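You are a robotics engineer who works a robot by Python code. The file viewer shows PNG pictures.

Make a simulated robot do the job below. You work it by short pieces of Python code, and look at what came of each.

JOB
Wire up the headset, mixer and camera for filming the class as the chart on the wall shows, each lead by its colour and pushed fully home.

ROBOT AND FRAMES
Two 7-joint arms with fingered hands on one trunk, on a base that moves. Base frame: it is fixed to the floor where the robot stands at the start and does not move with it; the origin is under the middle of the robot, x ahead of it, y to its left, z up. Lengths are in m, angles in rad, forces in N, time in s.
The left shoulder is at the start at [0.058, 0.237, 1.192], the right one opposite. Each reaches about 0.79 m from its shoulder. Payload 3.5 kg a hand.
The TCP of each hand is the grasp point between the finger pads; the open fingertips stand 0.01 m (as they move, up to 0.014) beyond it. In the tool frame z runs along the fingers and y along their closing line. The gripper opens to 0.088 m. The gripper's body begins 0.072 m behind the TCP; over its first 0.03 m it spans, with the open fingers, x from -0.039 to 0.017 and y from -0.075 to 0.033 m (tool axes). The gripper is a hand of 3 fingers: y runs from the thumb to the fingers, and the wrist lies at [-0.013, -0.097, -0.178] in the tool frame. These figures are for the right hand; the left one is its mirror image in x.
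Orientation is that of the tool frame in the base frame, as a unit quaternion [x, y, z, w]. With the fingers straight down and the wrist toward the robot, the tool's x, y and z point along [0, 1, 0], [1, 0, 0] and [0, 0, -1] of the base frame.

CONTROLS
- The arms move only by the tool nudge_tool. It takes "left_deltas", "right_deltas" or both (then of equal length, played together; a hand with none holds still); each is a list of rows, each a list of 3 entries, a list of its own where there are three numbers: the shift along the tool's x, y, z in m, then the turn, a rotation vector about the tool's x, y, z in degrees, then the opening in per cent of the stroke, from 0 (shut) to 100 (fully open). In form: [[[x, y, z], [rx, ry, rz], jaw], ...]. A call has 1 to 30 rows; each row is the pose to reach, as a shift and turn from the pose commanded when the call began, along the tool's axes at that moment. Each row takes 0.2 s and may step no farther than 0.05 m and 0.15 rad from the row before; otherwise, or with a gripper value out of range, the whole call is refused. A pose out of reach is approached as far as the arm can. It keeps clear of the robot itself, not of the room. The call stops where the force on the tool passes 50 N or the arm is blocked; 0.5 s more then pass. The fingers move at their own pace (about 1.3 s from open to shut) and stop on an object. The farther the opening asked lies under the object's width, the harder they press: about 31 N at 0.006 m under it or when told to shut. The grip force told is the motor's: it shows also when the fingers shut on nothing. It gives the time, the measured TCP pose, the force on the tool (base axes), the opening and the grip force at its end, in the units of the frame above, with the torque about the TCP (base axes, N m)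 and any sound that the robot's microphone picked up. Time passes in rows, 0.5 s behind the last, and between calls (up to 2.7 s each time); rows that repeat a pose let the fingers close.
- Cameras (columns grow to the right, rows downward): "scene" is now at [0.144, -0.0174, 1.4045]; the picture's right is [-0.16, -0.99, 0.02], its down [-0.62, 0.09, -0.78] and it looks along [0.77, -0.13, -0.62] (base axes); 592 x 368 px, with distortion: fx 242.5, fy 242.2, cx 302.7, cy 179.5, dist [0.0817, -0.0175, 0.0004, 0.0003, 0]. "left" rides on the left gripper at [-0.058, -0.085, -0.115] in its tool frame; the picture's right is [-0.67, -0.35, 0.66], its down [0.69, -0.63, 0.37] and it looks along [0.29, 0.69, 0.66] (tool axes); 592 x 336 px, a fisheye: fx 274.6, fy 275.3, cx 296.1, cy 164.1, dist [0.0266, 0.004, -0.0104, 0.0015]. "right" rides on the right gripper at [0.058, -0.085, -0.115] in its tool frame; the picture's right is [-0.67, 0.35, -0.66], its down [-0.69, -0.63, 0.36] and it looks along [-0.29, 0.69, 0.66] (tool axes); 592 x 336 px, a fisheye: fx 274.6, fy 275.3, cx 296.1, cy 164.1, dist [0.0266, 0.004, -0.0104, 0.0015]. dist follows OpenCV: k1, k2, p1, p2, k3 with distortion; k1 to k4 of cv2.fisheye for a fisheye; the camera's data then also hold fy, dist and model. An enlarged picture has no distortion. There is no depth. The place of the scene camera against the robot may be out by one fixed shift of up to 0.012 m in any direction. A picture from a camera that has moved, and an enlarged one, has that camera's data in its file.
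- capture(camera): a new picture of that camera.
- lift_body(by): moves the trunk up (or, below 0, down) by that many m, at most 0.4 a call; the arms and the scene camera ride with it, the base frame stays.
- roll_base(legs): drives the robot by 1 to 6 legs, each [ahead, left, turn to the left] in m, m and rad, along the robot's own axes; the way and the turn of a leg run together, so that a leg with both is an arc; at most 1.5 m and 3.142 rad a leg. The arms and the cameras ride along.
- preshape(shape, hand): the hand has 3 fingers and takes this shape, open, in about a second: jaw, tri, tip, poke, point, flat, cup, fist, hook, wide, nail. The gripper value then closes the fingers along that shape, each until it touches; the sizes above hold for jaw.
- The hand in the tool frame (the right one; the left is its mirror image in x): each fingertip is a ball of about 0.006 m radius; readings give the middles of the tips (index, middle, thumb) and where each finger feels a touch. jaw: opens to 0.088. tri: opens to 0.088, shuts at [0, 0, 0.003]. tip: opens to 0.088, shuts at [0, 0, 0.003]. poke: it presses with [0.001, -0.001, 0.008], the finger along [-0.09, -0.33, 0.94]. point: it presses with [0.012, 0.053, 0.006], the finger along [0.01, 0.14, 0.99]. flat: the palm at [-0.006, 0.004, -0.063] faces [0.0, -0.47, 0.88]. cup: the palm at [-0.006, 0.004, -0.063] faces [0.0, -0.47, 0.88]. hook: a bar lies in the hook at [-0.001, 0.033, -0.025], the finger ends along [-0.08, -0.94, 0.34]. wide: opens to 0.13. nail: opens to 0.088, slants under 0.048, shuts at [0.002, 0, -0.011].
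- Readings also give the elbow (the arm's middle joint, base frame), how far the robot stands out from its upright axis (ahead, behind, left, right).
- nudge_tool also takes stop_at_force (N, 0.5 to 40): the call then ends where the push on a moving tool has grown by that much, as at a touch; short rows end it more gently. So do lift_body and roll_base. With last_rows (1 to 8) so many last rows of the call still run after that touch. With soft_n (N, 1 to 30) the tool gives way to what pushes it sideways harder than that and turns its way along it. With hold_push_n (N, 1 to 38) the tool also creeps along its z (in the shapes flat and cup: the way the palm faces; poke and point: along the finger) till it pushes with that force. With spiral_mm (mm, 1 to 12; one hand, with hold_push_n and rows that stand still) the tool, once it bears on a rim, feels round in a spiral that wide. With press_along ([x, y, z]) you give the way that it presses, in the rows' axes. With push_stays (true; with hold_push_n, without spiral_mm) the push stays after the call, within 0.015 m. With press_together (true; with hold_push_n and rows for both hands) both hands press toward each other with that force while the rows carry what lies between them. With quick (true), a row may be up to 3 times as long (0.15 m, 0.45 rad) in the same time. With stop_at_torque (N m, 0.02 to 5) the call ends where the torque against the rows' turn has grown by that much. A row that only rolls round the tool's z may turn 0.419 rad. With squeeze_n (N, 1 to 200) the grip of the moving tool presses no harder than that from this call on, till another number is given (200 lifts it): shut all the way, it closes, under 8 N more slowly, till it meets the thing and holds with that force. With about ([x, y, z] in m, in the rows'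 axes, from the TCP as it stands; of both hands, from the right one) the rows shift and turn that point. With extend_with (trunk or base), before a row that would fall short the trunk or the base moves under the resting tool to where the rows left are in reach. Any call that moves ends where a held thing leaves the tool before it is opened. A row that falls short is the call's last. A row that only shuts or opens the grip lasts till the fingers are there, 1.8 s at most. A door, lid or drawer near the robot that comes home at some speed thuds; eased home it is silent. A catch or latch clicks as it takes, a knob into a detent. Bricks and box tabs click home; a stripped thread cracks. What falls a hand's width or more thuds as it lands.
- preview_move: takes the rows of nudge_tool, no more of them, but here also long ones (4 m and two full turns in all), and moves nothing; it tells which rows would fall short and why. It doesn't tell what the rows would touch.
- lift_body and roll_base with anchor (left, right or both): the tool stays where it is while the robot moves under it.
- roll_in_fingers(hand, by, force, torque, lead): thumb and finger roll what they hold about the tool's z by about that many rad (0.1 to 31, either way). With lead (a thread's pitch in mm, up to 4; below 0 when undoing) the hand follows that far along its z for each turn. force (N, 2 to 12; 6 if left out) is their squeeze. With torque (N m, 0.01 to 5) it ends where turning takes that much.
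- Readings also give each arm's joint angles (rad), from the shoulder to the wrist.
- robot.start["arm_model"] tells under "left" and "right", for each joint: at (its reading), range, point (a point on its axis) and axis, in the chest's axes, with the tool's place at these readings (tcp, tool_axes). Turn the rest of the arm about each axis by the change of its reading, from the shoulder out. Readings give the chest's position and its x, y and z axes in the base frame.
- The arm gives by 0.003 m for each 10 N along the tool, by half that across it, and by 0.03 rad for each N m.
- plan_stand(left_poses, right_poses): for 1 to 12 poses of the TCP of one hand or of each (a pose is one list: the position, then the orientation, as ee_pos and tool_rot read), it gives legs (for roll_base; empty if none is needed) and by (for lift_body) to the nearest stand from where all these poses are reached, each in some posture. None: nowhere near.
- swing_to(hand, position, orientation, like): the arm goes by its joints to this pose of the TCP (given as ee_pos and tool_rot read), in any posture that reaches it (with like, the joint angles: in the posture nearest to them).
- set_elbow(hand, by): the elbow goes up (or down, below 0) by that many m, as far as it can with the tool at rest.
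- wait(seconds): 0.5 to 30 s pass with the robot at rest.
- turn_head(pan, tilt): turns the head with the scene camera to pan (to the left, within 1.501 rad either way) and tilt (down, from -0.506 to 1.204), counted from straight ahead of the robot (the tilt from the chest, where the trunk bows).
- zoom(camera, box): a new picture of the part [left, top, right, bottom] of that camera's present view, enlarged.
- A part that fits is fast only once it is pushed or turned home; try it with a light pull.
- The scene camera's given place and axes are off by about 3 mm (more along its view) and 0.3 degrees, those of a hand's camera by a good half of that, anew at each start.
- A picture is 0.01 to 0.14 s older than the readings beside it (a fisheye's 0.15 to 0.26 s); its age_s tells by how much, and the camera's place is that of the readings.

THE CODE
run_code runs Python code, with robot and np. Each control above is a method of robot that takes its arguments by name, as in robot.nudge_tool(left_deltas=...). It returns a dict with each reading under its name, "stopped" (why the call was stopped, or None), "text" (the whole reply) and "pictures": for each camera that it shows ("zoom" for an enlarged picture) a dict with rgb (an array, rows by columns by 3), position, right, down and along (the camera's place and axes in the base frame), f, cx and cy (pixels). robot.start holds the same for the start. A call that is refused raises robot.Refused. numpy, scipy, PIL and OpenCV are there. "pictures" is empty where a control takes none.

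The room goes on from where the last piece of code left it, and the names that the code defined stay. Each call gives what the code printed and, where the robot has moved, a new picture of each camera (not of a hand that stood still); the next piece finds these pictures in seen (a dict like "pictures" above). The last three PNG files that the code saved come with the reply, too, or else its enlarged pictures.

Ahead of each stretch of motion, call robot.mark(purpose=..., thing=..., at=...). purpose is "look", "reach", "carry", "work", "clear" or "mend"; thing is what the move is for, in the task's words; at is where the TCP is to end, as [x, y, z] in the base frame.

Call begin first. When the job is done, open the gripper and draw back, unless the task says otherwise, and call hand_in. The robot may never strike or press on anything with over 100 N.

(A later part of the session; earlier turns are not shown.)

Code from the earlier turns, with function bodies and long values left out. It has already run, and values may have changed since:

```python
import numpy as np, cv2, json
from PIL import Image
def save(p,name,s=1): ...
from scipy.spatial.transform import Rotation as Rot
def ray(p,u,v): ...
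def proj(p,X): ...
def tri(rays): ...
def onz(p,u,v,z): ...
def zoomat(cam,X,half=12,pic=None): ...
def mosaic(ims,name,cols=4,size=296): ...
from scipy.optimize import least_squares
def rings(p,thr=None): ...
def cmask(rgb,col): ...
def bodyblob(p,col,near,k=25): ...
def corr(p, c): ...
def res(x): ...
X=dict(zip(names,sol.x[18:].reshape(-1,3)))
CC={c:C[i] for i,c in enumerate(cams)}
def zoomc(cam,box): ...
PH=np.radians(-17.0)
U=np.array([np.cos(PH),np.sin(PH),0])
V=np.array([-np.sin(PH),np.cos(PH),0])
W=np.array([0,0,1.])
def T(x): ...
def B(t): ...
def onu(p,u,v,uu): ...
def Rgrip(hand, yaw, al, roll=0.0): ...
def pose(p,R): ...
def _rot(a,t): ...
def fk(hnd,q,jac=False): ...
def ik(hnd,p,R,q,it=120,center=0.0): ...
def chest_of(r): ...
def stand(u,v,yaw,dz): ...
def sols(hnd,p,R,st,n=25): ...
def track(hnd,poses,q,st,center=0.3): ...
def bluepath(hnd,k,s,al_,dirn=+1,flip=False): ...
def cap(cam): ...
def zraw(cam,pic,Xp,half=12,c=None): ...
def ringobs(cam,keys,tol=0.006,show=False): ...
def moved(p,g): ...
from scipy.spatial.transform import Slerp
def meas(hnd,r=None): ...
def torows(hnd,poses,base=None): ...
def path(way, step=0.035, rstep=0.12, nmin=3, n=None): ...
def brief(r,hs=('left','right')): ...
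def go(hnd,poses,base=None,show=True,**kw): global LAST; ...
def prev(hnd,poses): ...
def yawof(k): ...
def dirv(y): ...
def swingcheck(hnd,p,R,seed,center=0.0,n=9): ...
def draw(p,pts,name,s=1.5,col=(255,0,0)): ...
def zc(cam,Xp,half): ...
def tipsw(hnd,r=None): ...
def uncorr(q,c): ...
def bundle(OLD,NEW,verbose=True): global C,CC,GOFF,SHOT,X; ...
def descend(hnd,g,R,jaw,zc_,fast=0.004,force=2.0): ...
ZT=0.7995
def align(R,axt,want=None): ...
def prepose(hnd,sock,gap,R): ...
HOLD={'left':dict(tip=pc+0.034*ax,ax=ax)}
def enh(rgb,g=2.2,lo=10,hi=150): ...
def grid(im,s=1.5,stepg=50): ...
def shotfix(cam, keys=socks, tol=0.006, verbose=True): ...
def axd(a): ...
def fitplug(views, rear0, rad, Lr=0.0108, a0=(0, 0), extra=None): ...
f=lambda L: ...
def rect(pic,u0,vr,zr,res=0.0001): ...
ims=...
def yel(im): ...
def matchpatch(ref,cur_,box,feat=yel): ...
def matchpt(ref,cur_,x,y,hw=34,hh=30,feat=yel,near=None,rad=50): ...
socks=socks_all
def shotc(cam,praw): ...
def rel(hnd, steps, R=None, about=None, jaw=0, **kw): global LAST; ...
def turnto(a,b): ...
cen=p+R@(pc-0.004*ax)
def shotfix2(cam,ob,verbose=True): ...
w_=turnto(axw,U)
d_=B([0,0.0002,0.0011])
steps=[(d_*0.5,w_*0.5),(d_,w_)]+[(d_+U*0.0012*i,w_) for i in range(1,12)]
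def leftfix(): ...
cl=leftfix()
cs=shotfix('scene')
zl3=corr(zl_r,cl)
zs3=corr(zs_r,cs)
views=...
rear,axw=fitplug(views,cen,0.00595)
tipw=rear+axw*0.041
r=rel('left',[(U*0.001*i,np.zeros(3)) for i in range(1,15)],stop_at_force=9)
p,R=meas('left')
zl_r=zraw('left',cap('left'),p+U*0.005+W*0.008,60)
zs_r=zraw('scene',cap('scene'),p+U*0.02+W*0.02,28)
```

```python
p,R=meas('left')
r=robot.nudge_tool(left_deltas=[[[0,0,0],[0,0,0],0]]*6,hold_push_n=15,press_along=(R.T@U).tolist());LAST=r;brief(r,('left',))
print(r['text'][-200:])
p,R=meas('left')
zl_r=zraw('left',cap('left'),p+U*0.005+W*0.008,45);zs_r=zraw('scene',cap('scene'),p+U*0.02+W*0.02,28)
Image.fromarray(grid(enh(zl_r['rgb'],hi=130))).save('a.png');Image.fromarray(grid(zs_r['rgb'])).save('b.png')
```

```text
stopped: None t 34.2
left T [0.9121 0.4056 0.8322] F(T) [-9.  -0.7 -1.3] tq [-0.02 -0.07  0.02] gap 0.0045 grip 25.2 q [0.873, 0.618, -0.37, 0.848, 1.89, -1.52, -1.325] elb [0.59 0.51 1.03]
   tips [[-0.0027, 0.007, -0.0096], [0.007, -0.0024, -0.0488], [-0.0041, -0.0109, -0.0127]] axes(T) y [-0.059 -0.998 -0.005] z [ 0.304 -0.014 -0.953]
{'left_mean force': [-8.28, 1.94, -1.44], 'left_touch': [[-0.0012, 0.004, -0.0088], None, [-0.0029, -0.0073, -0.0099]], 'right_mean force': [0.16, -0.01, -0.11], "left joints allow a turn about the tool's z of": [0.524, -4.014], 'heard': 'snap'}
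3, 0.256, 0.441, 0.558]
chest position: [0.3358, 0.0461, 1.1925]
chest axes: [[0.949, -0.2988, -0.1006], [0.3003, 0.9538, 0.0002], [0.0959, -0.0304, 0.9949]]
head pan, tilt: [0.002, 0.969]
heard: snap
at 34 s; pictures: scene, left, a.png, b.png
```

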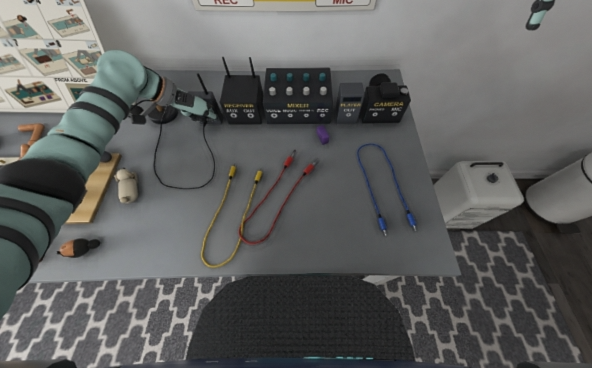

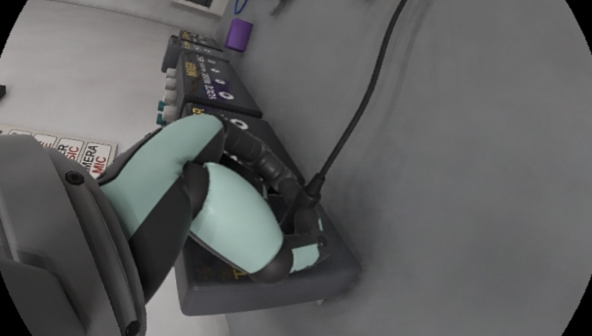

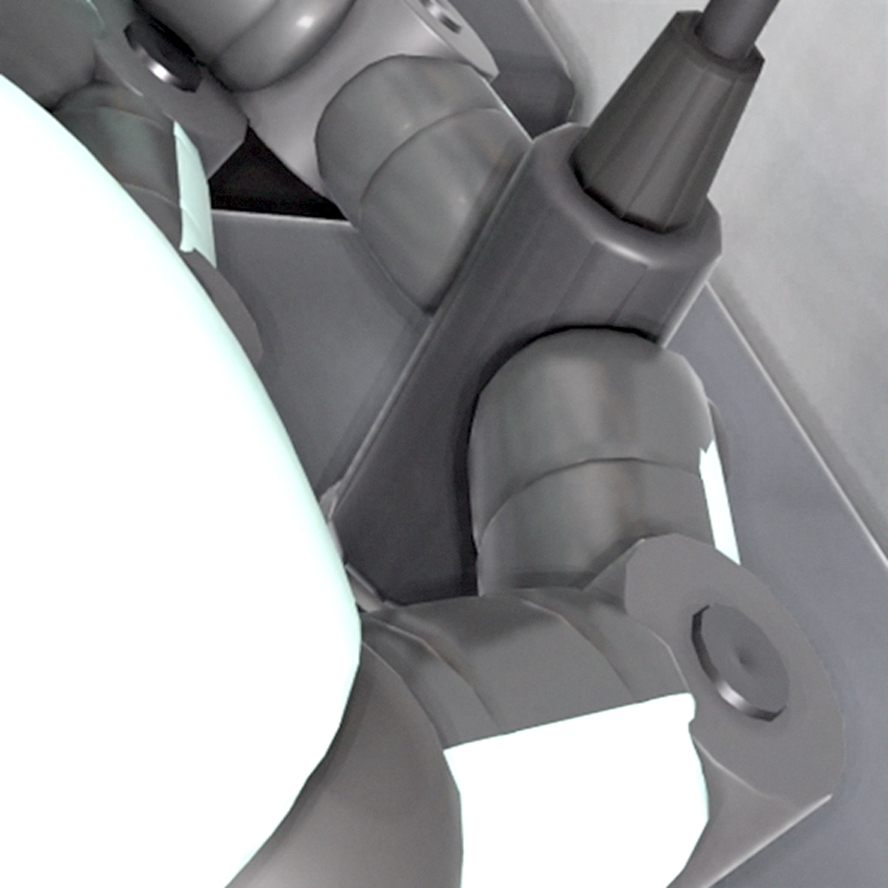

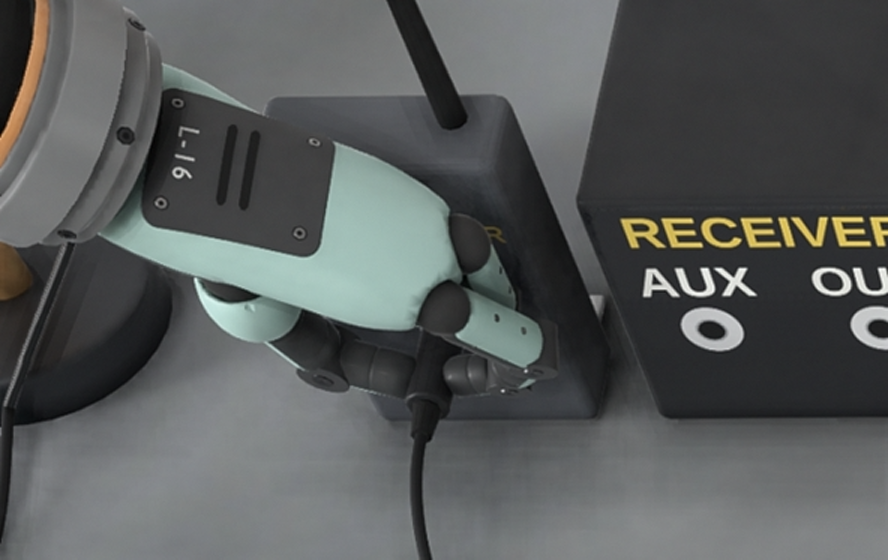

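```python
robot.mark(purpose='clear',thing='the black lead plug',at=B([0.89,0.405,0.87]).tolist())
r=rel('left',[(-U*0.0015,np.zeros(3),15),(-U*0.0025,np.zeros(3),34),(-U*0.0025,np.zeros(3),34),(-U*0.003,np.zeros(3),34),(-U*0.006+W*0.008,np.zeros(3),34),(-U*0.014+W*0.025,np.zeros(3),34)])
al=np.radians(22)
PIN={'left':np.array([-0.0015,0,-0.0105]),'right':np.array([0.0015,0,-0.0105])}
yR2=yawof('R2');gR2=X['R2j']+dirv(yR2)*0.020;gR2[2]=0.807
RR2=Rgrip('left',yR2,al);tR2=gR2-RR2@PIN['left']
p,R=meas('left')
hov=tR2+W*0.024
pl=path([(p,R,34),(B([0.84,0.33,0.885]),Slerp([0,1],Rot.from_matrix([R,RR2]))(0.25).as_matrix(),34),(hov+W*0.035,RR2,34),(hov,RR2,34)])
prev('left',pl)
robot.mark(purpose='reach',thing='the red lead plug',at=hov.tolist())
r=go('left',pl)
zs=zc('scene',X['txMIC']-U*0.015,12);zl=zc('left',gR2+dirv(yR2)*0.01,70);zs2=zc('scene',gR2,22)
draw(zs,[],'a.png',s=1);draw(zl,[X['R2j'],X['R2t'],gR2],'b.png');draw(zs2,[X['R2j'],X['R2t'],gR2],'c.png')
```

```text
stopped: None t 35.8
left T [0.9007 0.4057 0.8573] F(T) [-0.9  0.3  0.4] tq [ 0.02 -0.02  0.02] gap 0.0306 grip 0.0 q [0.82, 0.686, -0.368, 1.038, 1.915, -1.552, -1.192] elb [0.57 0.53 1.03]
   tips [[-0.0009, 0.0206, -0.0113], [0.0066, -0.0041, -0.0402], [-0.0021, -0.0224, -0.0107]] axes(T) y [-0.057 -0.998 -0.004] z [ 0.304 -0.013 -0.953]
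{"left joints allow a turn about the tool's z of": [2.967, -4.189]}
every row is in reach
left fingertips at the last pose, as now bent (base frame): [[0.749, -0.119, 0.832], [0.767, -0.102, 0.862], [0.784, -0.094, 0.832]]
stopped: None t 39.4
left T [0.7665 0.1173 0.8242] F(T) [-0.2  0.3 -0.3] tq [-0.02  0.    0.01] gap 0.0309 grip 0.1 q [0.789, 0.321, -0.696, 1.386, 1.747, -1.525, -1.18] elb [0.57 0.42 0.97]
   tips [[-0.0009, 0.0206, -0.0113], [0.0077, -0.0041, -0.0402], [-0.0021, -0.0224, -0.0107]] axes(T) y [-0.63  -0.777 -0.   ] z [ 0.295 -0.239 -0.925]
{"left joints allow a turn about the tool's z of": [4.538, -1.745]}
at 39 s; pictures: scene, left, a.png, b.png, c.png
```

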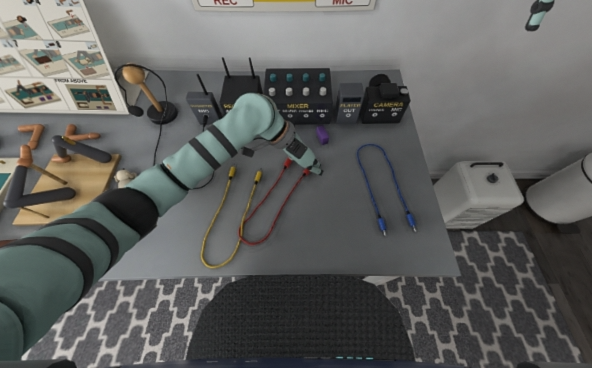

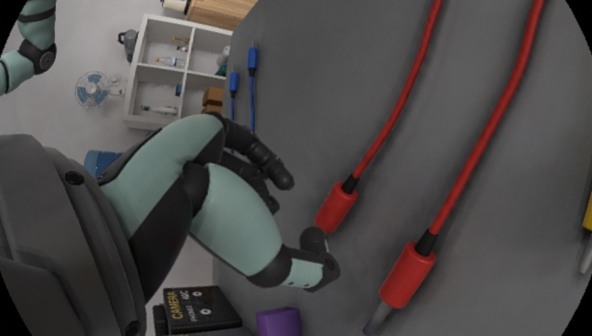

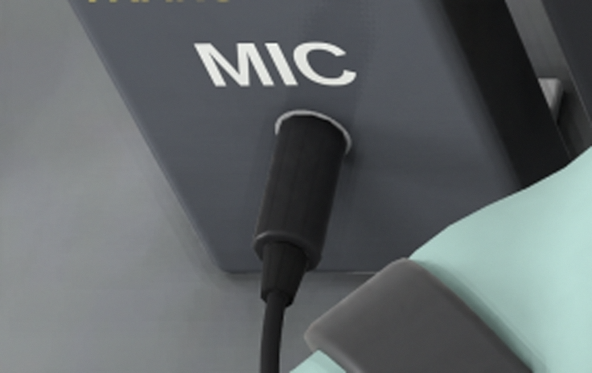

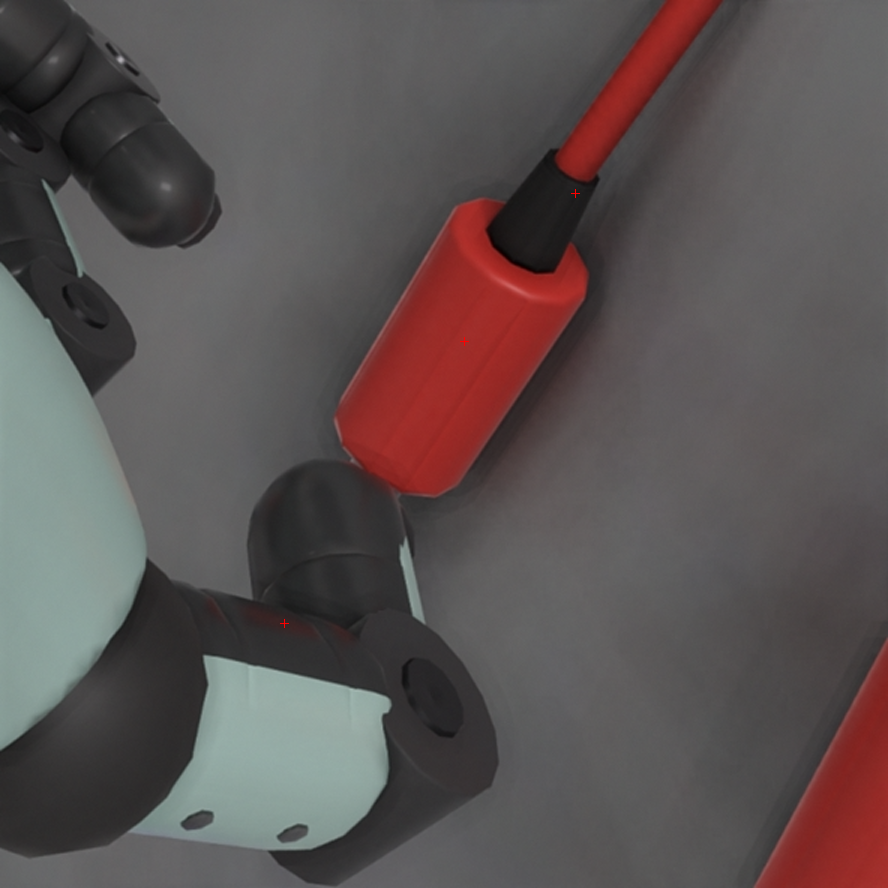

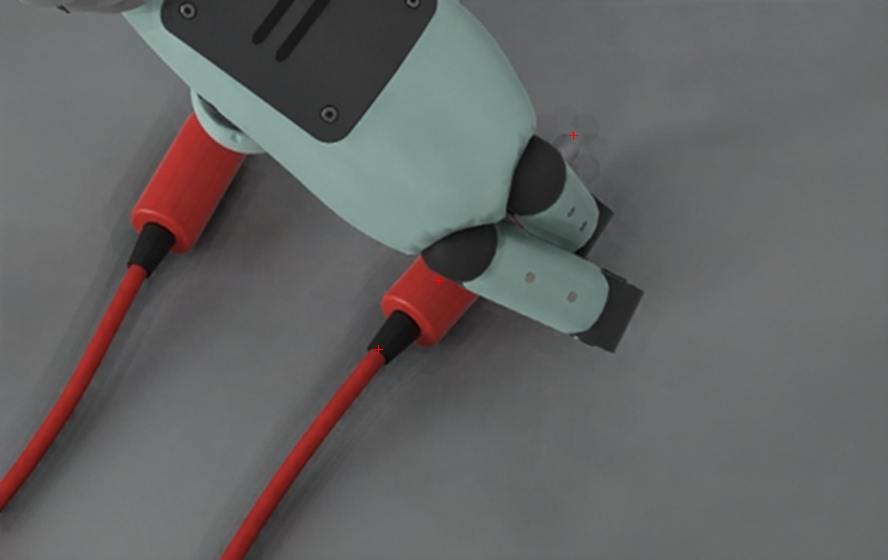

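```python
zR2hover=zl;zR2hover_s=zs2
zR1=zc('left',X['R1']+dirv(yawof('R1'))*0.008,75)
q={n:onz(zl,u/1.5,v/1.5,0.8073) for n,(u,v) in dict(j=(577,165),rear=(527,243),front=(394,457)).items()}
for n in q: print(n,T(q[n]))
d_=q['front']-q['j'];print(np.degrees(np.arctan2(d_[1],d_[0])-PH),np.degrees(yR2-PH))
gR2=q['rear']+dirv(yR2)*0.0095;tR2=gR2-RR2@PIN['left'];print(T(tR2))
robot.mark(purpose='reach',thing='the red lead plug',at=[tR2[0],tR2[1],0.797])
r=descend('left',tR2,RR2,34,0.797)
p,R=meas('left')
draw(zc('left',gR2,60),tipsw('left'),'a.png',s=1);draw(zR1,[],'b.png',s=1.5)
```

```text
j [0.7451 0.137  0.8073]
rear [0.7528 0.1308 0.8073]
front [0.7767 0.1122 0.8073]
-38.05237606674631 -39.15607575081826
[0.7643 0.1215 0.7981]
stopped: stopped in row 9 (left hand): the force on the tool changed by as much as was asked; the commanded pose now lies on the row's line, as far along as the tool got t 41.8
left T [0.7646 0.1234 0.7974] F(T) [-0.6  0.2  0.3] tq [ 0.   -0.01  0.02] gap 0.0312 grip 0.0 q [0.761, 0.302, -0.696, 1.321, 1.73, -1.497, -1.258] elb [0.56 0.42 0.97]
   tips [[-0.0009, 0.0206, -0.0113], [0.0077, -0.0041, -0.0402], [-0.0011, -0.0217, -0.0119]] axes(T) y [-0.632 -0.775  0.005] z [ 0.284 -0.238 -0.929]
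{'left_touch': [None, None, [-0.0058, -0.0178, -0.0052]], "left joints allow a turn about the tool's z of": [4.363, -1.571], 'stopped in row 9 (left hand)': "the force on the tool changed by as much as was asked; the commanded pose now lies on the row's line, as far along as the tool got"}
at 42 s; pictures: scene, left, a.png, b.png
```

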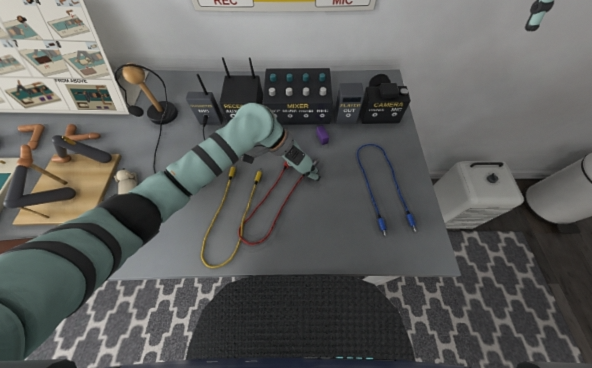

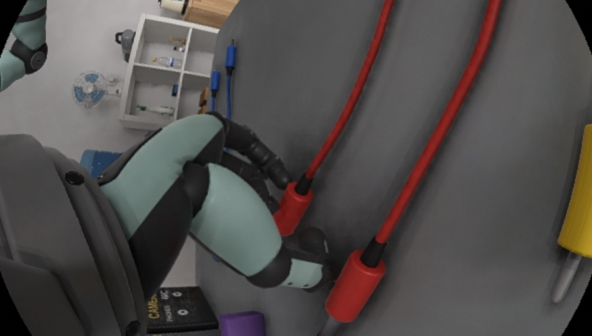

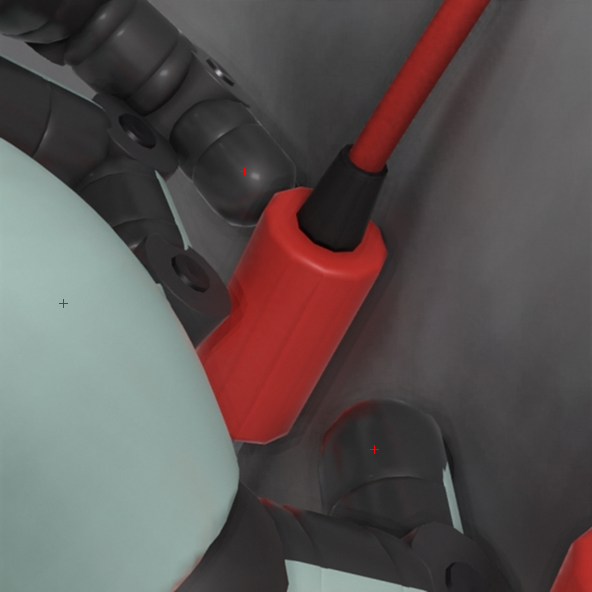

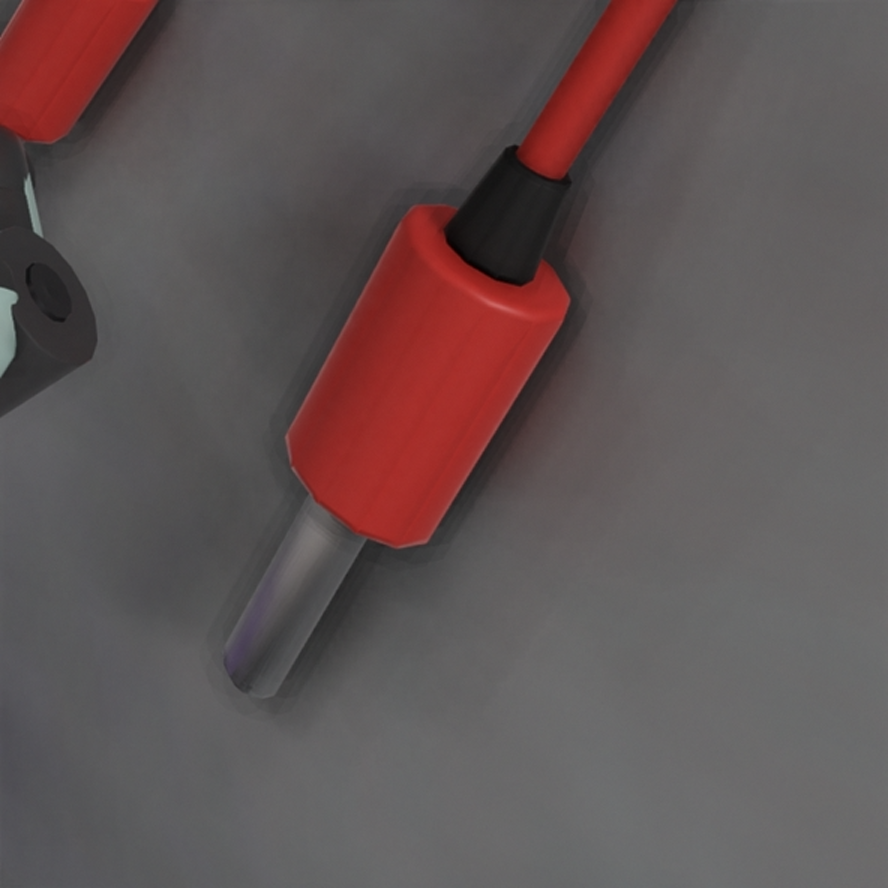

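```python
p,R=meas('left')
r=robot.nudge_tool(left_deltas=[[[0,0.0007,0],[0,0,0],0],[[0,0.0012,0],[0,0,0],0],[[0,0.0012,0],[0,0,0],0]],squeeze_n=25,hold_push_n=3,press_along=(R.T@-W).tolist());LAST=r;brief(r,('left',))
def circ(c,a,r,n=40):
    e1=np.cross(a,W);e1/=np.linalg.norm(e1);e2=np.cross(a,e1);t=np.linspace(0,2*np.pi,n,endpoint=False)
    return c+r*(np.cos(t)[:,None]*e1+np.sin(t)[:,None]*e2)
def pj(pic,Xs):
    d=Xs-pic['position'];w=d@pic['along'];return np.c_[pic['cx']+pic['f']*(d@pic['right'])/w,pic['cy']+pic['f']*(d@pic['down'])/w]
from scipy.spatial import ConvexHull
def hull(pic,c,a,prof):
    q=pj(pic,np.vstack([circ(c+s*a,a,r) for s,r in prof]));return ConvexHull(q),q
def sd(H,pts): return (pts@H.equations[:,:2].T+H.equations[:,2]).max(1)
def bodyprof(L,r): return [(0,r-0.0011),(0.0011,r),(L,r)]
def contour(pic,col,thr=0.33):
    r_,g_,b_=[pic['rgb'][...,i].astype(np.float32) for i in range(3)]
    s={'R':r_-np.maximum(g_,b_),'Y':np.minimum(r_,g_)-b_,'B':b_-r_}[col];s=cv2.GaussianBlur(s,(0,0),0.8)
    m=(s>0.42*np.percentile(s[s>25],60)).astype(np.uint8)
    cs,_=cv2.findContours(m,cv2.RETR_LIST,cv2.CHAIN_APPROX_NONE)
    q=np.vstack([c[:,0,:] for c in cs if len(c)>30]).astype(float);H,Wd=m.shape
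    return q[(q[:,0]>1)&(q[:,0]<Wd-2)&(q[:,1]>1)&(q[:,1]<H-2)]
def overlay(pic,c,a,dims,name,pts=None,extra=(),s=1.5):
    L,r_,Lp,rp=dims
    im=cv2.resize(pic['rgb'],None,fx=s,fy=s,interpolation=cv2.INTER_CUBIC).copy()
    for prof in (bodyprof(L,r_),[(L,rp),(L+Lp,rp)],[(-0.01,0.003),(0,0.004)]):
        H,q=hull(pic,c,a,prof);cv2.polylines(im,[np.round((q[H.vertices]+.5)*s-.5).astype(np.int32)],True,(0,255,0),1)
    if pts is not None:
        for u,v in pts[::3]: cv2.circle(im,(int((u+.5)*s),int((v+.5)*s)),1,(0,255,255),-1)
    for q in extra:
        u,v=(proj(pic,q)+.5)*s;cv2.drawMarker(im,(int(u),int(v)),(255,0,255),cv2.MARKER_CROSS,11,1)
    Image.fromarray(im).save(name)
def fitdims(pic,col,c0,yaw0,L0,r0):
    q=contour(pic,col);x=np.r_[c0[:2],yaw0,L0,r0]
    def mk(x): return np.r_[x[:2],ZT+x[4]],dirv(x[2])
    for tol in (25,10,4,2.5):
        c,a=mk(x);d=sd(hull(pic,c,a,bodyprof(x[3],x[4]))[0],q);qq=q[np.abs(d+0.5)<tol]
        x=least_squares(lambda x:sd(hull(pic,*mk(x),bodyprof(x[3],x[4]))[0],qq)+0.5,x,x_scale=[1e-3,1e-3,0.02,1e-3,1e-3],diff_step=1e-5,loss='cauchy').x
    return mk(x),x[3],x[4],qq
(c,a),L_,r_,qq=fitdims(zR1,'R',X['R1j']+dirv(yawof('R1'))*0.008,yawof('R1'),0.03,0.0075)
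print(T(c),np.degrees(np.arctan2(a[1],a[0])-PH),L_,r_)
print('tip s',(onz(zR1,250/1.5,678/1.5,c[2])-c)@a,'junction',(onz(zR1,541/1.5,163/1.5,c[2])-c)@a)
overlay(zR1,c,a,(L_,r_,0.03,0.0032),'b.png',qq)
R1rear,R1ax=c,a
draw(zc('left',gR2,60),tipsw('left'),'a.png',s=1)
```

```text
stopped: None t 44.1
left T [0.7627 0.1209 0.7985] F(T) [0.  0.3 2.7] tq [-0.01  0.08  0.02] gap 0.0089 grip 23.5 q [0.759, 0.302, -0.698, 1.325, 1.731, -1.497, -1.255] elb [0.56 0.42 0.97]
   tips [[-0.005, 0.0074, -0.0112], [0.0064, -0.0029, -0.0481], [-0.001, -0.0133, -0.0118]] axes(T) y [-0.63  -0.776  0.007] z [ 0.284 -0.239 -0.929]
{'left_touch': [[-0.0041, 0.006, -0.0098], None, [-0.001, -0.009, -0.0118]], "left joints allow a turn about the tool's z of": [4.363, -1.571]}
[0.7752 0.1821 0.8068] -25.37468191447197 0.028219446325399702 0.007345098201909322
tip s 0.05732707796876924 junction -0.009881517229125041
at 44 s; pictures: scene, left, b.png, a.png
```

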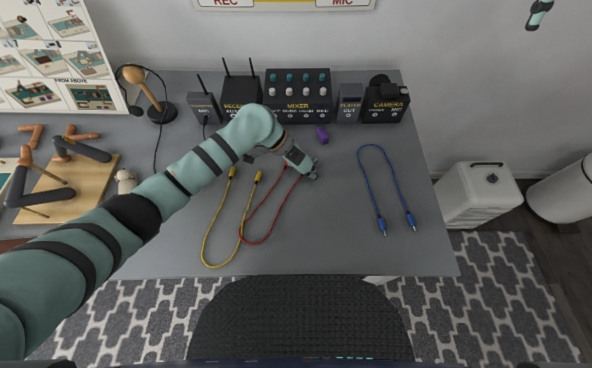

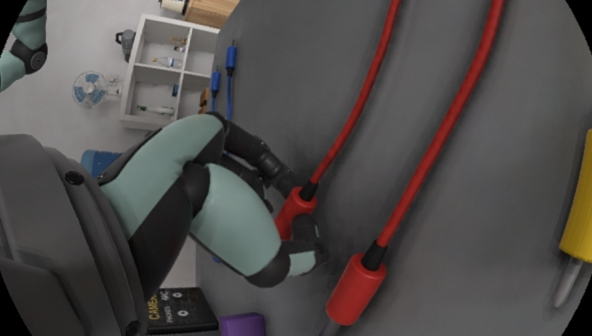

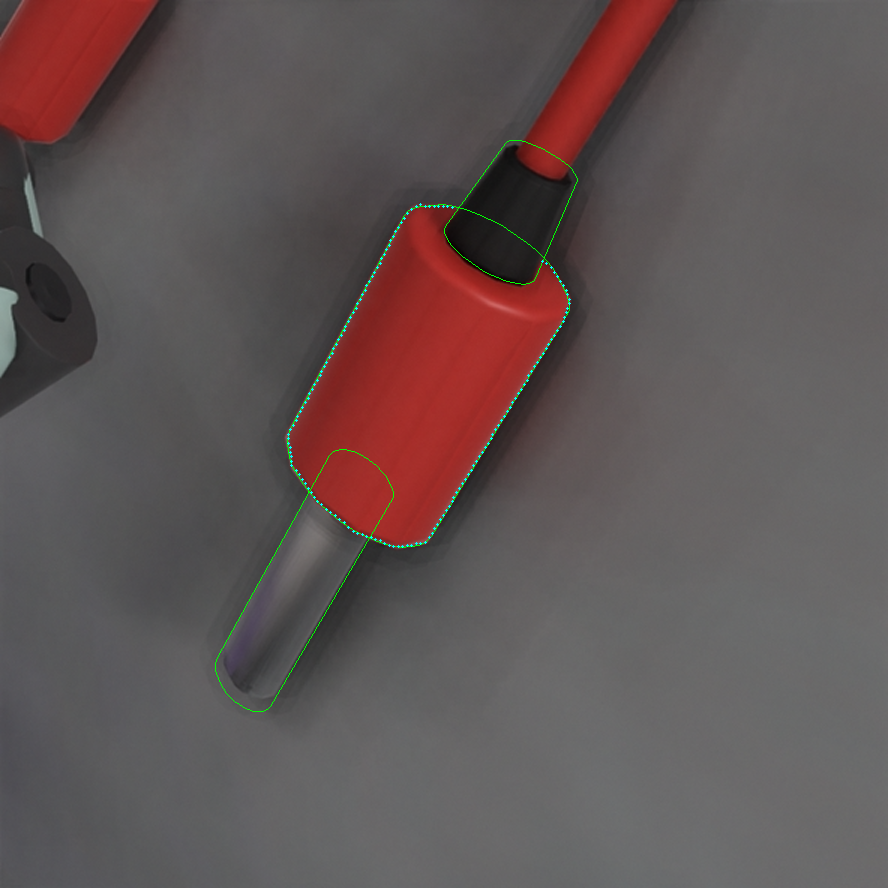

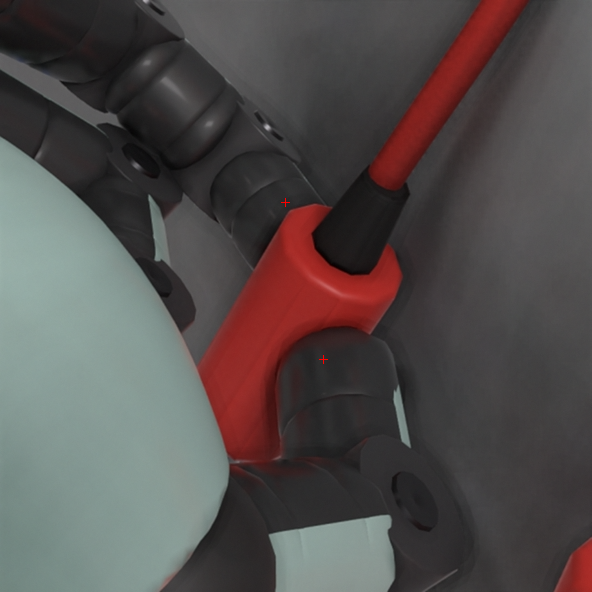

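```python
DIM={'R':(0.0284,0.0074,0.0298,0.00317),'Y':(0.0283,0.00595,0.0138,0.00175),'B':(0.0283,0.00595,0.0138,0.00175)}
RELP=[(-0.01,0.0026),(0,0.00395)]
def fitauto(views,col,c0,a0,pinch=None,tols=(30,14,6,3,2.5),verbose=True,sig_a=0.15):
    # views: (pic, sigma px, shift sigma m)
    L,r_,Lp,rp=DIM[col];Q=[contour(v[0],col) for v in views]
    e1=np.cross(W,a0);e1/=np.linalg.norm(e1);e2=np.cross(a0,e1)
    def mk(x):
        a=a0+x[3]*e1+x[4]*e2;return c0+x[:3],a/np.linalg.norm(a)
    x=np.zeros(5+3*len(views))
    for tol in tols:
        c,a=mk(x);sel=[]
        for i,(v,q) in enumerate(zip(views,Q)):
            o=x[5+3*i:8+3*i];db=sd(hull(v[0],c+o,a,bodyprof(L,r_))[0],q);dr=sd(hull(v[0],c+o,a,RELP)[0],q)
            sel.append((q[(np.abs(db+0.5)<tol)&(dr>tol*0.7)][::2],q[(np.abs(dr-0.5)<tol)&(db<-tol*0.7)][::2]))
        def res(x):
            c,a=mk(x);r=[]
            for i,(v,(qb,qr)) in enumerate(zip(views,sel)):
                o=x[5+3*i:8+3*i];r.append(o/v[2])
                e=np.r_[sd(hull(v[0],c+o,a,bodyprof(L,r_))[0],qb)+0.5,sd(hull(v[0],c+o,a,RELP)[0],qr)-0.5]
                k=max(1.0,tol/4);e=np.sign(e)*k*np.sqrt(np.log1p((e/k)**2));r.append(e/v[1])
            r.append(x[3:5]/sig_a)
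            if pinch is not None: r.append(np.cross(pinch-c,a)/0.0012)
            return np.concatenate(r)
        s=least_squares(lambda y:res(y-1),x+1,x_scale=np.r_[[1e-3]*3,0.03,0.03,[1e-3]*(3*len(views))],diff_step=1e-6);x=s.x-1
    c,a=mk(x)
    if verbose:
        cov=np.linalg.inv(s.jac.T@s.jac)
        print('rear',T(c),'yaw,pitch',np.degrees([np.arctan2(a@V,a@U),np.arcsin(a[2])]).round(1),'+-',np.degrees(np.sqrt(np.diag(cov))[3:5]).round(1),'offs',[(1000*T(o)).round(1) for o in x[5:].reshape(-1,3)],'n',[(len(a_),len(b_)) for a_,b_ in sel],'pinch off',None if pinch is None else ((1000*T(pinch-c-((pinch-c)@a)*a)).round(1),round(1000*(pinch-c)@a,1)))
    return c,a,[(np.vstack(s_),x[5+3*i:8+3*i]) for i,s_ in enumerate(sel)]
def pinchw(hnd):
    p,R=meas(hnd);t=LAST[hnd+'_touch'];return p+R@((np.array(t[0])+np.array(t[2]))/2)
pw=pinchw('left')
zl=zc('left',pw,48)
c,a,info=fitauto([(zl,4,0.0007)],'R',pw-0.008*dirv(yR2),dirv(yR2),pinch=pw)
overlay(zl,c+info[0][1],a,DIM['R'],'a.png',info[0][0])
p,R=meas('left')
HOLD['left']=dict(tip=R.T@(c+a*0.0582-p),ax=R.T@a,rear=R.T@(c-p));print(HOLD)
```

```text
rear [0.7548 0.1319 0.8061] yaw,pitch [-46.3  -2.6] +- [0.5 0.5] offs [array([ 0.3,  0.3, -0.6])] n [(141, 81)] pinch off (array([-0.8, -0.9,  1.7]), np.float64(6.8))
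{'left': {'tip': array([0.0433, 0.0038, 0.0119]), 'ax': array([0.9033, 0.1255, 0.4103]), 'rear': array([-0.0093, -0.0035, -0.012 ])}}
at 44 s; pictures: a.png
```

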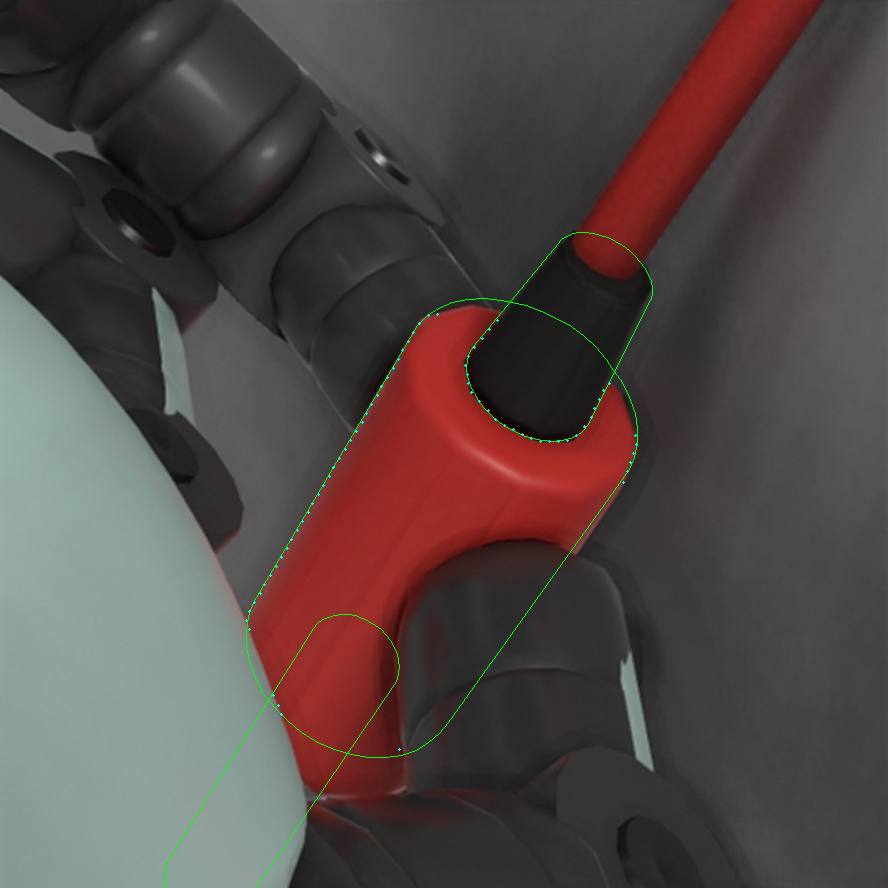

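```python
def contour(pic,col,inside=None):
    r_,g_,b_=[pic['rgb'][...,i].astype(np.float32) for i in range(3)]
    s={'R':r_-np.maximum(g_,b_),'Y':np.minimum(r_,g_)-b_,'B':b_-r_}[col];s=cv2.GaussianBlur(s,(0,0),0.8)
    m=(s>0.45*np.percentile(s[s>25],50)).astype(np.uint8)
    m=cv2.morphologyEx(m,cv2.MORPH_OPEN,np.ones((3,3),np.uint8))
    if inside is not None:
        n,lab=cv2.connectedComponents(m);keep=np.zeros_like(m)
        for i in range(1,n):
            ys,xs=np.nonzero(lab==i)
            if len(xs)>60 and (sd(inside,np.c_[xs,ys][::7].astype(float))<0).mean()>0.45: keep[lab==i]=1
        m=keep
    cs,_=cv2.findContours(m,cv2.RETR_LIST,cv2.CHAIN_APPROX_NONE)
    q=np.vstack([c[:,0,:] for c in cs if len(c)>20]).astype(float);H,Wd=m.shape
    return q[(q[:,0]>1)&(q[:,0]<Wd-2)&(q[:,1]>1)&(q[:,1]<H-2)]
def fitauto(views,col,c0,a0,pinch=None,tols=(24,12,6,3.5,3),verbose=True,sig_a=0.15):
    L,r_,Lp,rp=DIM[col];Q=[contour(v[0],col,hull(v[0],c0,a0,[(-0.002,r_+0.002),(L+0.002,r_+0.002)])[0]) for v in views]
    e1=np.cross(W,a0);e1/=np.linalg.norm(e1);e2=np.cross(a0,e1)
    def mk(x):
        a=a0+x[3]*e1+x[4]*e2;return c0+x[:3],a/np.linalg.norm(a)
    x=np.zeros(5+3*len(views))
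    for tol in tols:
        c,a=mk(x);sel=[]
        for i,(v,q) in enumerate(zip(views,Q)):
            o=x[5+3*i:8+3*i];db=sd(hull(v[0],c+o,a,bodyprof(L,r_))[0],q);dr=sd(hull(v[0],c+o,a,RELP)[0],q)
            sel.append((q[(db+0.5>-tol)&(dr>tol*0.7)][::2],q[(np.abs(dr-0.5)<tol)&(db<-tol*0.7)][::2]))
        def res(x):
            c,a=mk(x);r=[]
            for i,(v,(qb,qr)) in enumerate(zip(views,sel)):
                o=x[5+3*i:8+3*i];r.append(o/v[2]);k=max(1.5,tol/4)
                eb=sd(hull(v[0],c+o,a,bodyprof(L,r_))[0],qb)+0.5;er=sd(hull(v[0],c+o,a,RELP)[0],qr)-0.5
                cau=lambda e:np.sign(e)*k*np.sqrt(np.log1p((e/k)**2))
                r.append(np.r_[np.where(eb>0,eb/(1+(eb/4)**2)**0.25,cau(eb)),cau(er)]/v[1])
            r.append(x[3:5]/sig_a)
            if pinch is not None: r.append(np.cross(pinch-c,a)/0.0015)
            return np.concatenate(r)
        s=least_squares(lambda y:res(y-1),x+1,x_scale=np.r_[[1e-3]*3,0.03,0.03,[1e-3]*(3*len(views))],diff_step=1e-6);x=s.x-1
    c,a=mk(x)
    if verbose:
        cov=np.linalg.inv(s.jac.T@s.jac)
        print('rear',T(c),'yaw,pitch',np.degrees([np.arctan2(a@V,a@U),np.arcsin(a[2])]).round(1),'+-',np.degrees(np.sqrt(np.diag(cov))[3:5]).round(1),'offs',[(1000*T(o)).round(1) for o in x[5:].reshape(-1,3)],'n',[(len(a_),len(b_)) for a_,b_ in sel],'cost',round(s.cost,1),'pinch off',None if pinch is None else ((1000*T(pinch-c-((pinch-c)@a)*a)).round(1),round(1000*(pinch-c)@a,1)))
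    return c,a,[(np.vstack(s_),x[5+3*i:8+3*i]) for i,s_ in enumerate(sel)]
c,a,info=fitauto([(zl,4,0.0007)],'R',pw-0.008*dirv(yR2),dirv(yR2),pinch=pw)
overlay(zl,c+info[0][1],a,DIM['R'],'a.png',info[0][0])
HOLD['left']=dict(tip=R.T@(c+a*0.0582-p),ax=R.T@a,rear=R.T@(c-p));print(HOLD)
```

```text
rear [0.7546 0.1338 0.8071] yaw,pitch [-40.6   1.7] +- [0.3 0.4] offs [array([ 0.5,  0.5, -0.1])] n [(215, 80)] cost 9.7 pinch off (array([-2.1, -2.4,  0.3]), np.float64(8.1))
{'left': {'tip': array([ 0.0445, -0.0033,  0.0067]), 'ax': array([0.9389, 0.0271, 0.3431]), 'rear': array([-0.0102, -0.0049, -0.0133])}}
at 44 s; pictures: a.png
```

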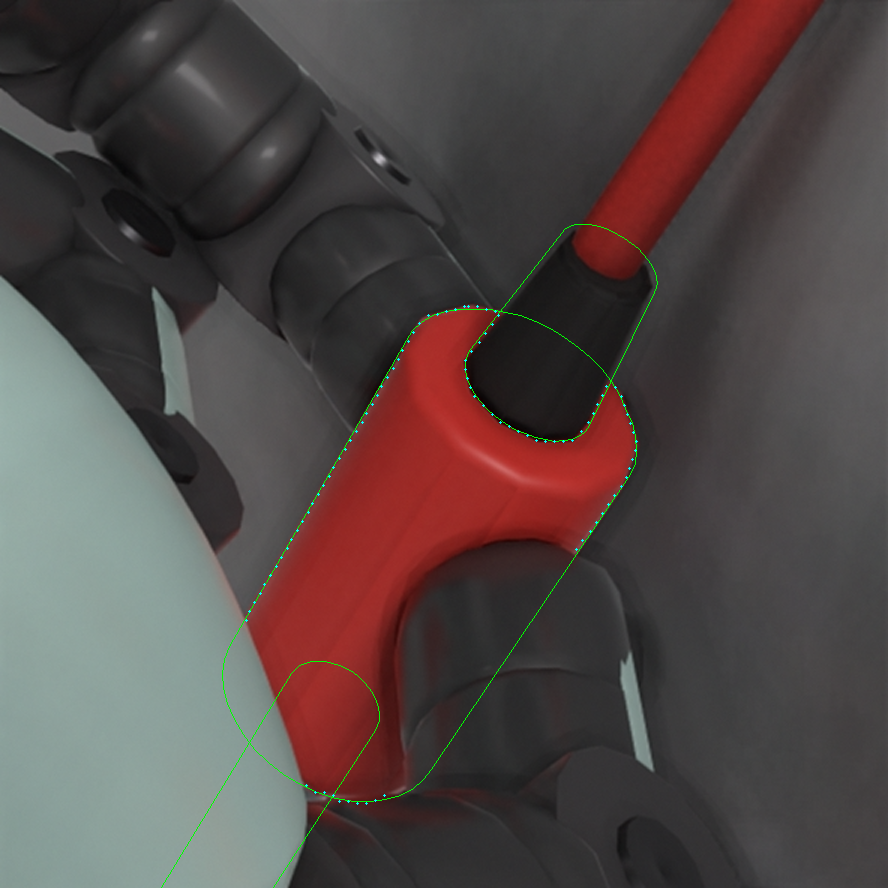

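```python
DIM['R']=(0.0287,0.0075,0.030,0.00317)
p,R=meas('left')
pp,Rp=prepose('left','rxOUT',0.012,R)
sl=Slerp([0,1],Rot.from_matrix([R,Rp]));Rm=lambda t:sl(t).as_matrix()
end=B([0.775,0.295,0.905])
pl=[(p+W*0.006,R,0)]+path([(p+W*0.006,R,0),(B([0.755,0.135,0.86]),Rm(0.1),0),(B([0.745,0.21,0.915]),Rm(0.6),0),(end,Rp,0)],step=0.025)
prev('left',pl)
robot.mark(purpose='carry',thing='the red lead plug to the receiver OUT socket',at=pp.tolist())
r=go('left',pl)
zs=corr(robot.zoom(camera='scene',box=[180,110,340,280])['pictures']['zoom'],CC['scene']);save(zs,'a.png',1.5)
```

```text
every row is in reach
left fingertips at the last pose, as now bent (base frame): [[0.82, 0.049, 0.913], [0.819, 0.061, 0.952], [0.825, 0.069, 0.914]]
stopped: None t 48.1
left T [0.775  0.2928 0.9034] F(T) [ 0.4 -0.6 -0.6] tq [-0.02 -0.01 -0.03] gap 0.0086 grip 10.8 q [0.543, 0.78, -0.436, 1.932, 1.6, -1.403, -0.51] elb [0.5  0.57 1.  ]
   tips [[-0.0033, 0.0078, -0.0107], [0.0071, -0.0018, -0.0498], [-0.0029, -0.0135, -0.0126]] axes(T) y [ 0.022 -1.     0.018] z [ 0.347 -0.009 -0.938]
{'left_touch': [[-0.0019, 0.0051, -0.0114], None, [-0.0028, -0.0087, -0.0121]], "left joints allow a turn about the tool's z of": [4.014, -1.92]}
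at 48 s; pictures: scene, left, a.png
```

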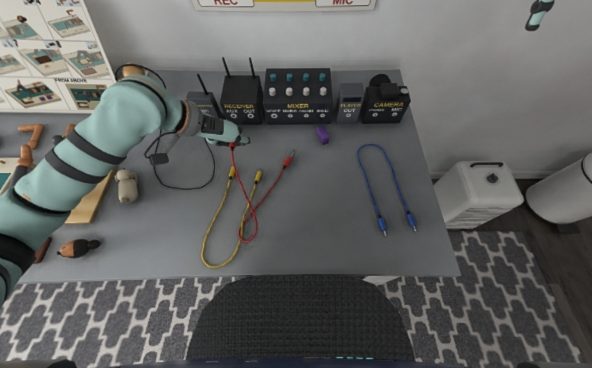

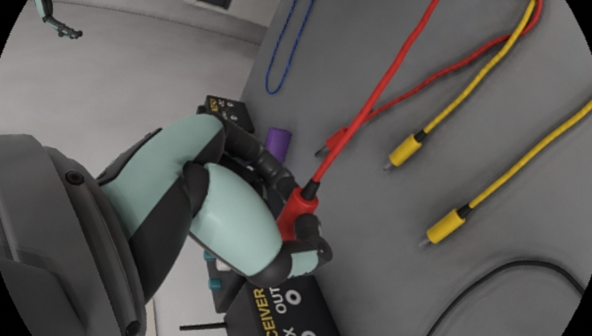

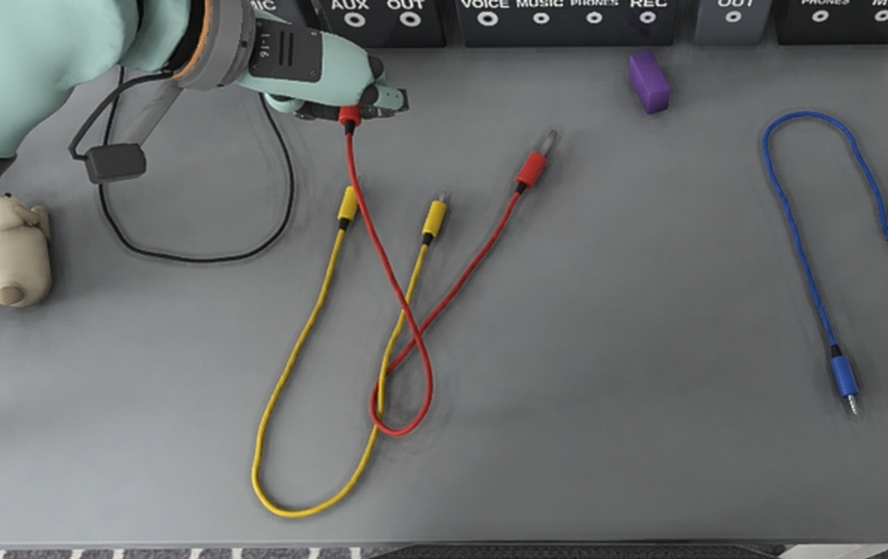

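```python
p,R=meas('left')
pw=pinchw('left');zl=zc('left',pw,48)
c,a,info=fitauto([(zl,4,0.0007)],'R',p+R@HOLD['left']['rear'],R@HOLD['left']['ax'],pinch=pw)
HOLD['left']=dict(tip=R.T@(c+a*0.0587-p),ax=R.T@a,rear=R.T@(c-p));print(HOLD)
OBrx=ringobs('left',socks,tol=0.006,show=True)
pp,Rp=prepose('left','rxOUT',0.010,R)
pl=path([(p,R,0),(B([0.825,0.305,0.895]),Rp,0),(pp-U*0.012+W*0.015+V*0.004,Rp,0),(pp,Rp,0)],step=0.02)
r=go('left',pl+[pl[-1]])
zs=corr(robot.zoom(camera='scene',box=[180,100,340,270])['pictures']['zoom'],CC['scene']);save(zs,'a.png',1.5)
```

```text
rear [0.7618 0.2953 0.9133] yaw,pitch [3.  0.5] +- [0.4 0.4] offs [array([-0. ,  0.2, -0. ])] n [(193, 77)] cost 5.9 pinch off (array([ 0.1, -1. ,  0.2]), np.float64(6.8))
{'left': {'tip': array([ 0.0464, -0.0043,  0.0059]), 'ax': array([ 0.9411, -0.0295,  0.3368]), 'rear': array([-0.0088, -0.0026, -0.0139])}}
left rxOUT [ 0.2 -0.8] 20.7
left camPH [-0.7 -1. ] 13.8
left camMIC [-1.  -1.2] 13.7
stopped: None t 50.2
left T [0.8726 0.2818 0.8303] F(T) [ 0.2 -0.4 -0.6] tq [0.01 0.   0.01] gap 0.0084 grip 11.2 q [0.731, 0.545, -0.483, 1.309, 1.627, -1.311, -0.967] elb [0.56 0.5  0.99]
   tips [[-0.0053, 0.008, -0.0118], [0.0071, -0.0018, -0.0498], [-0.0011, -0.013, -0.0114]] axes(T) y [-0.023 -1.     0.02 ] z [ 0.338 -0.026 -0.941]
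{'left_touch': [[-0.0051, 0.0045, -0.0104], None, [-0.0018, -0.0091, -0.0125]], "left joints allow a turn about the tool's z of": [3.491, -1.745]}
at 50 s; pictures: scene, left, a.png
```

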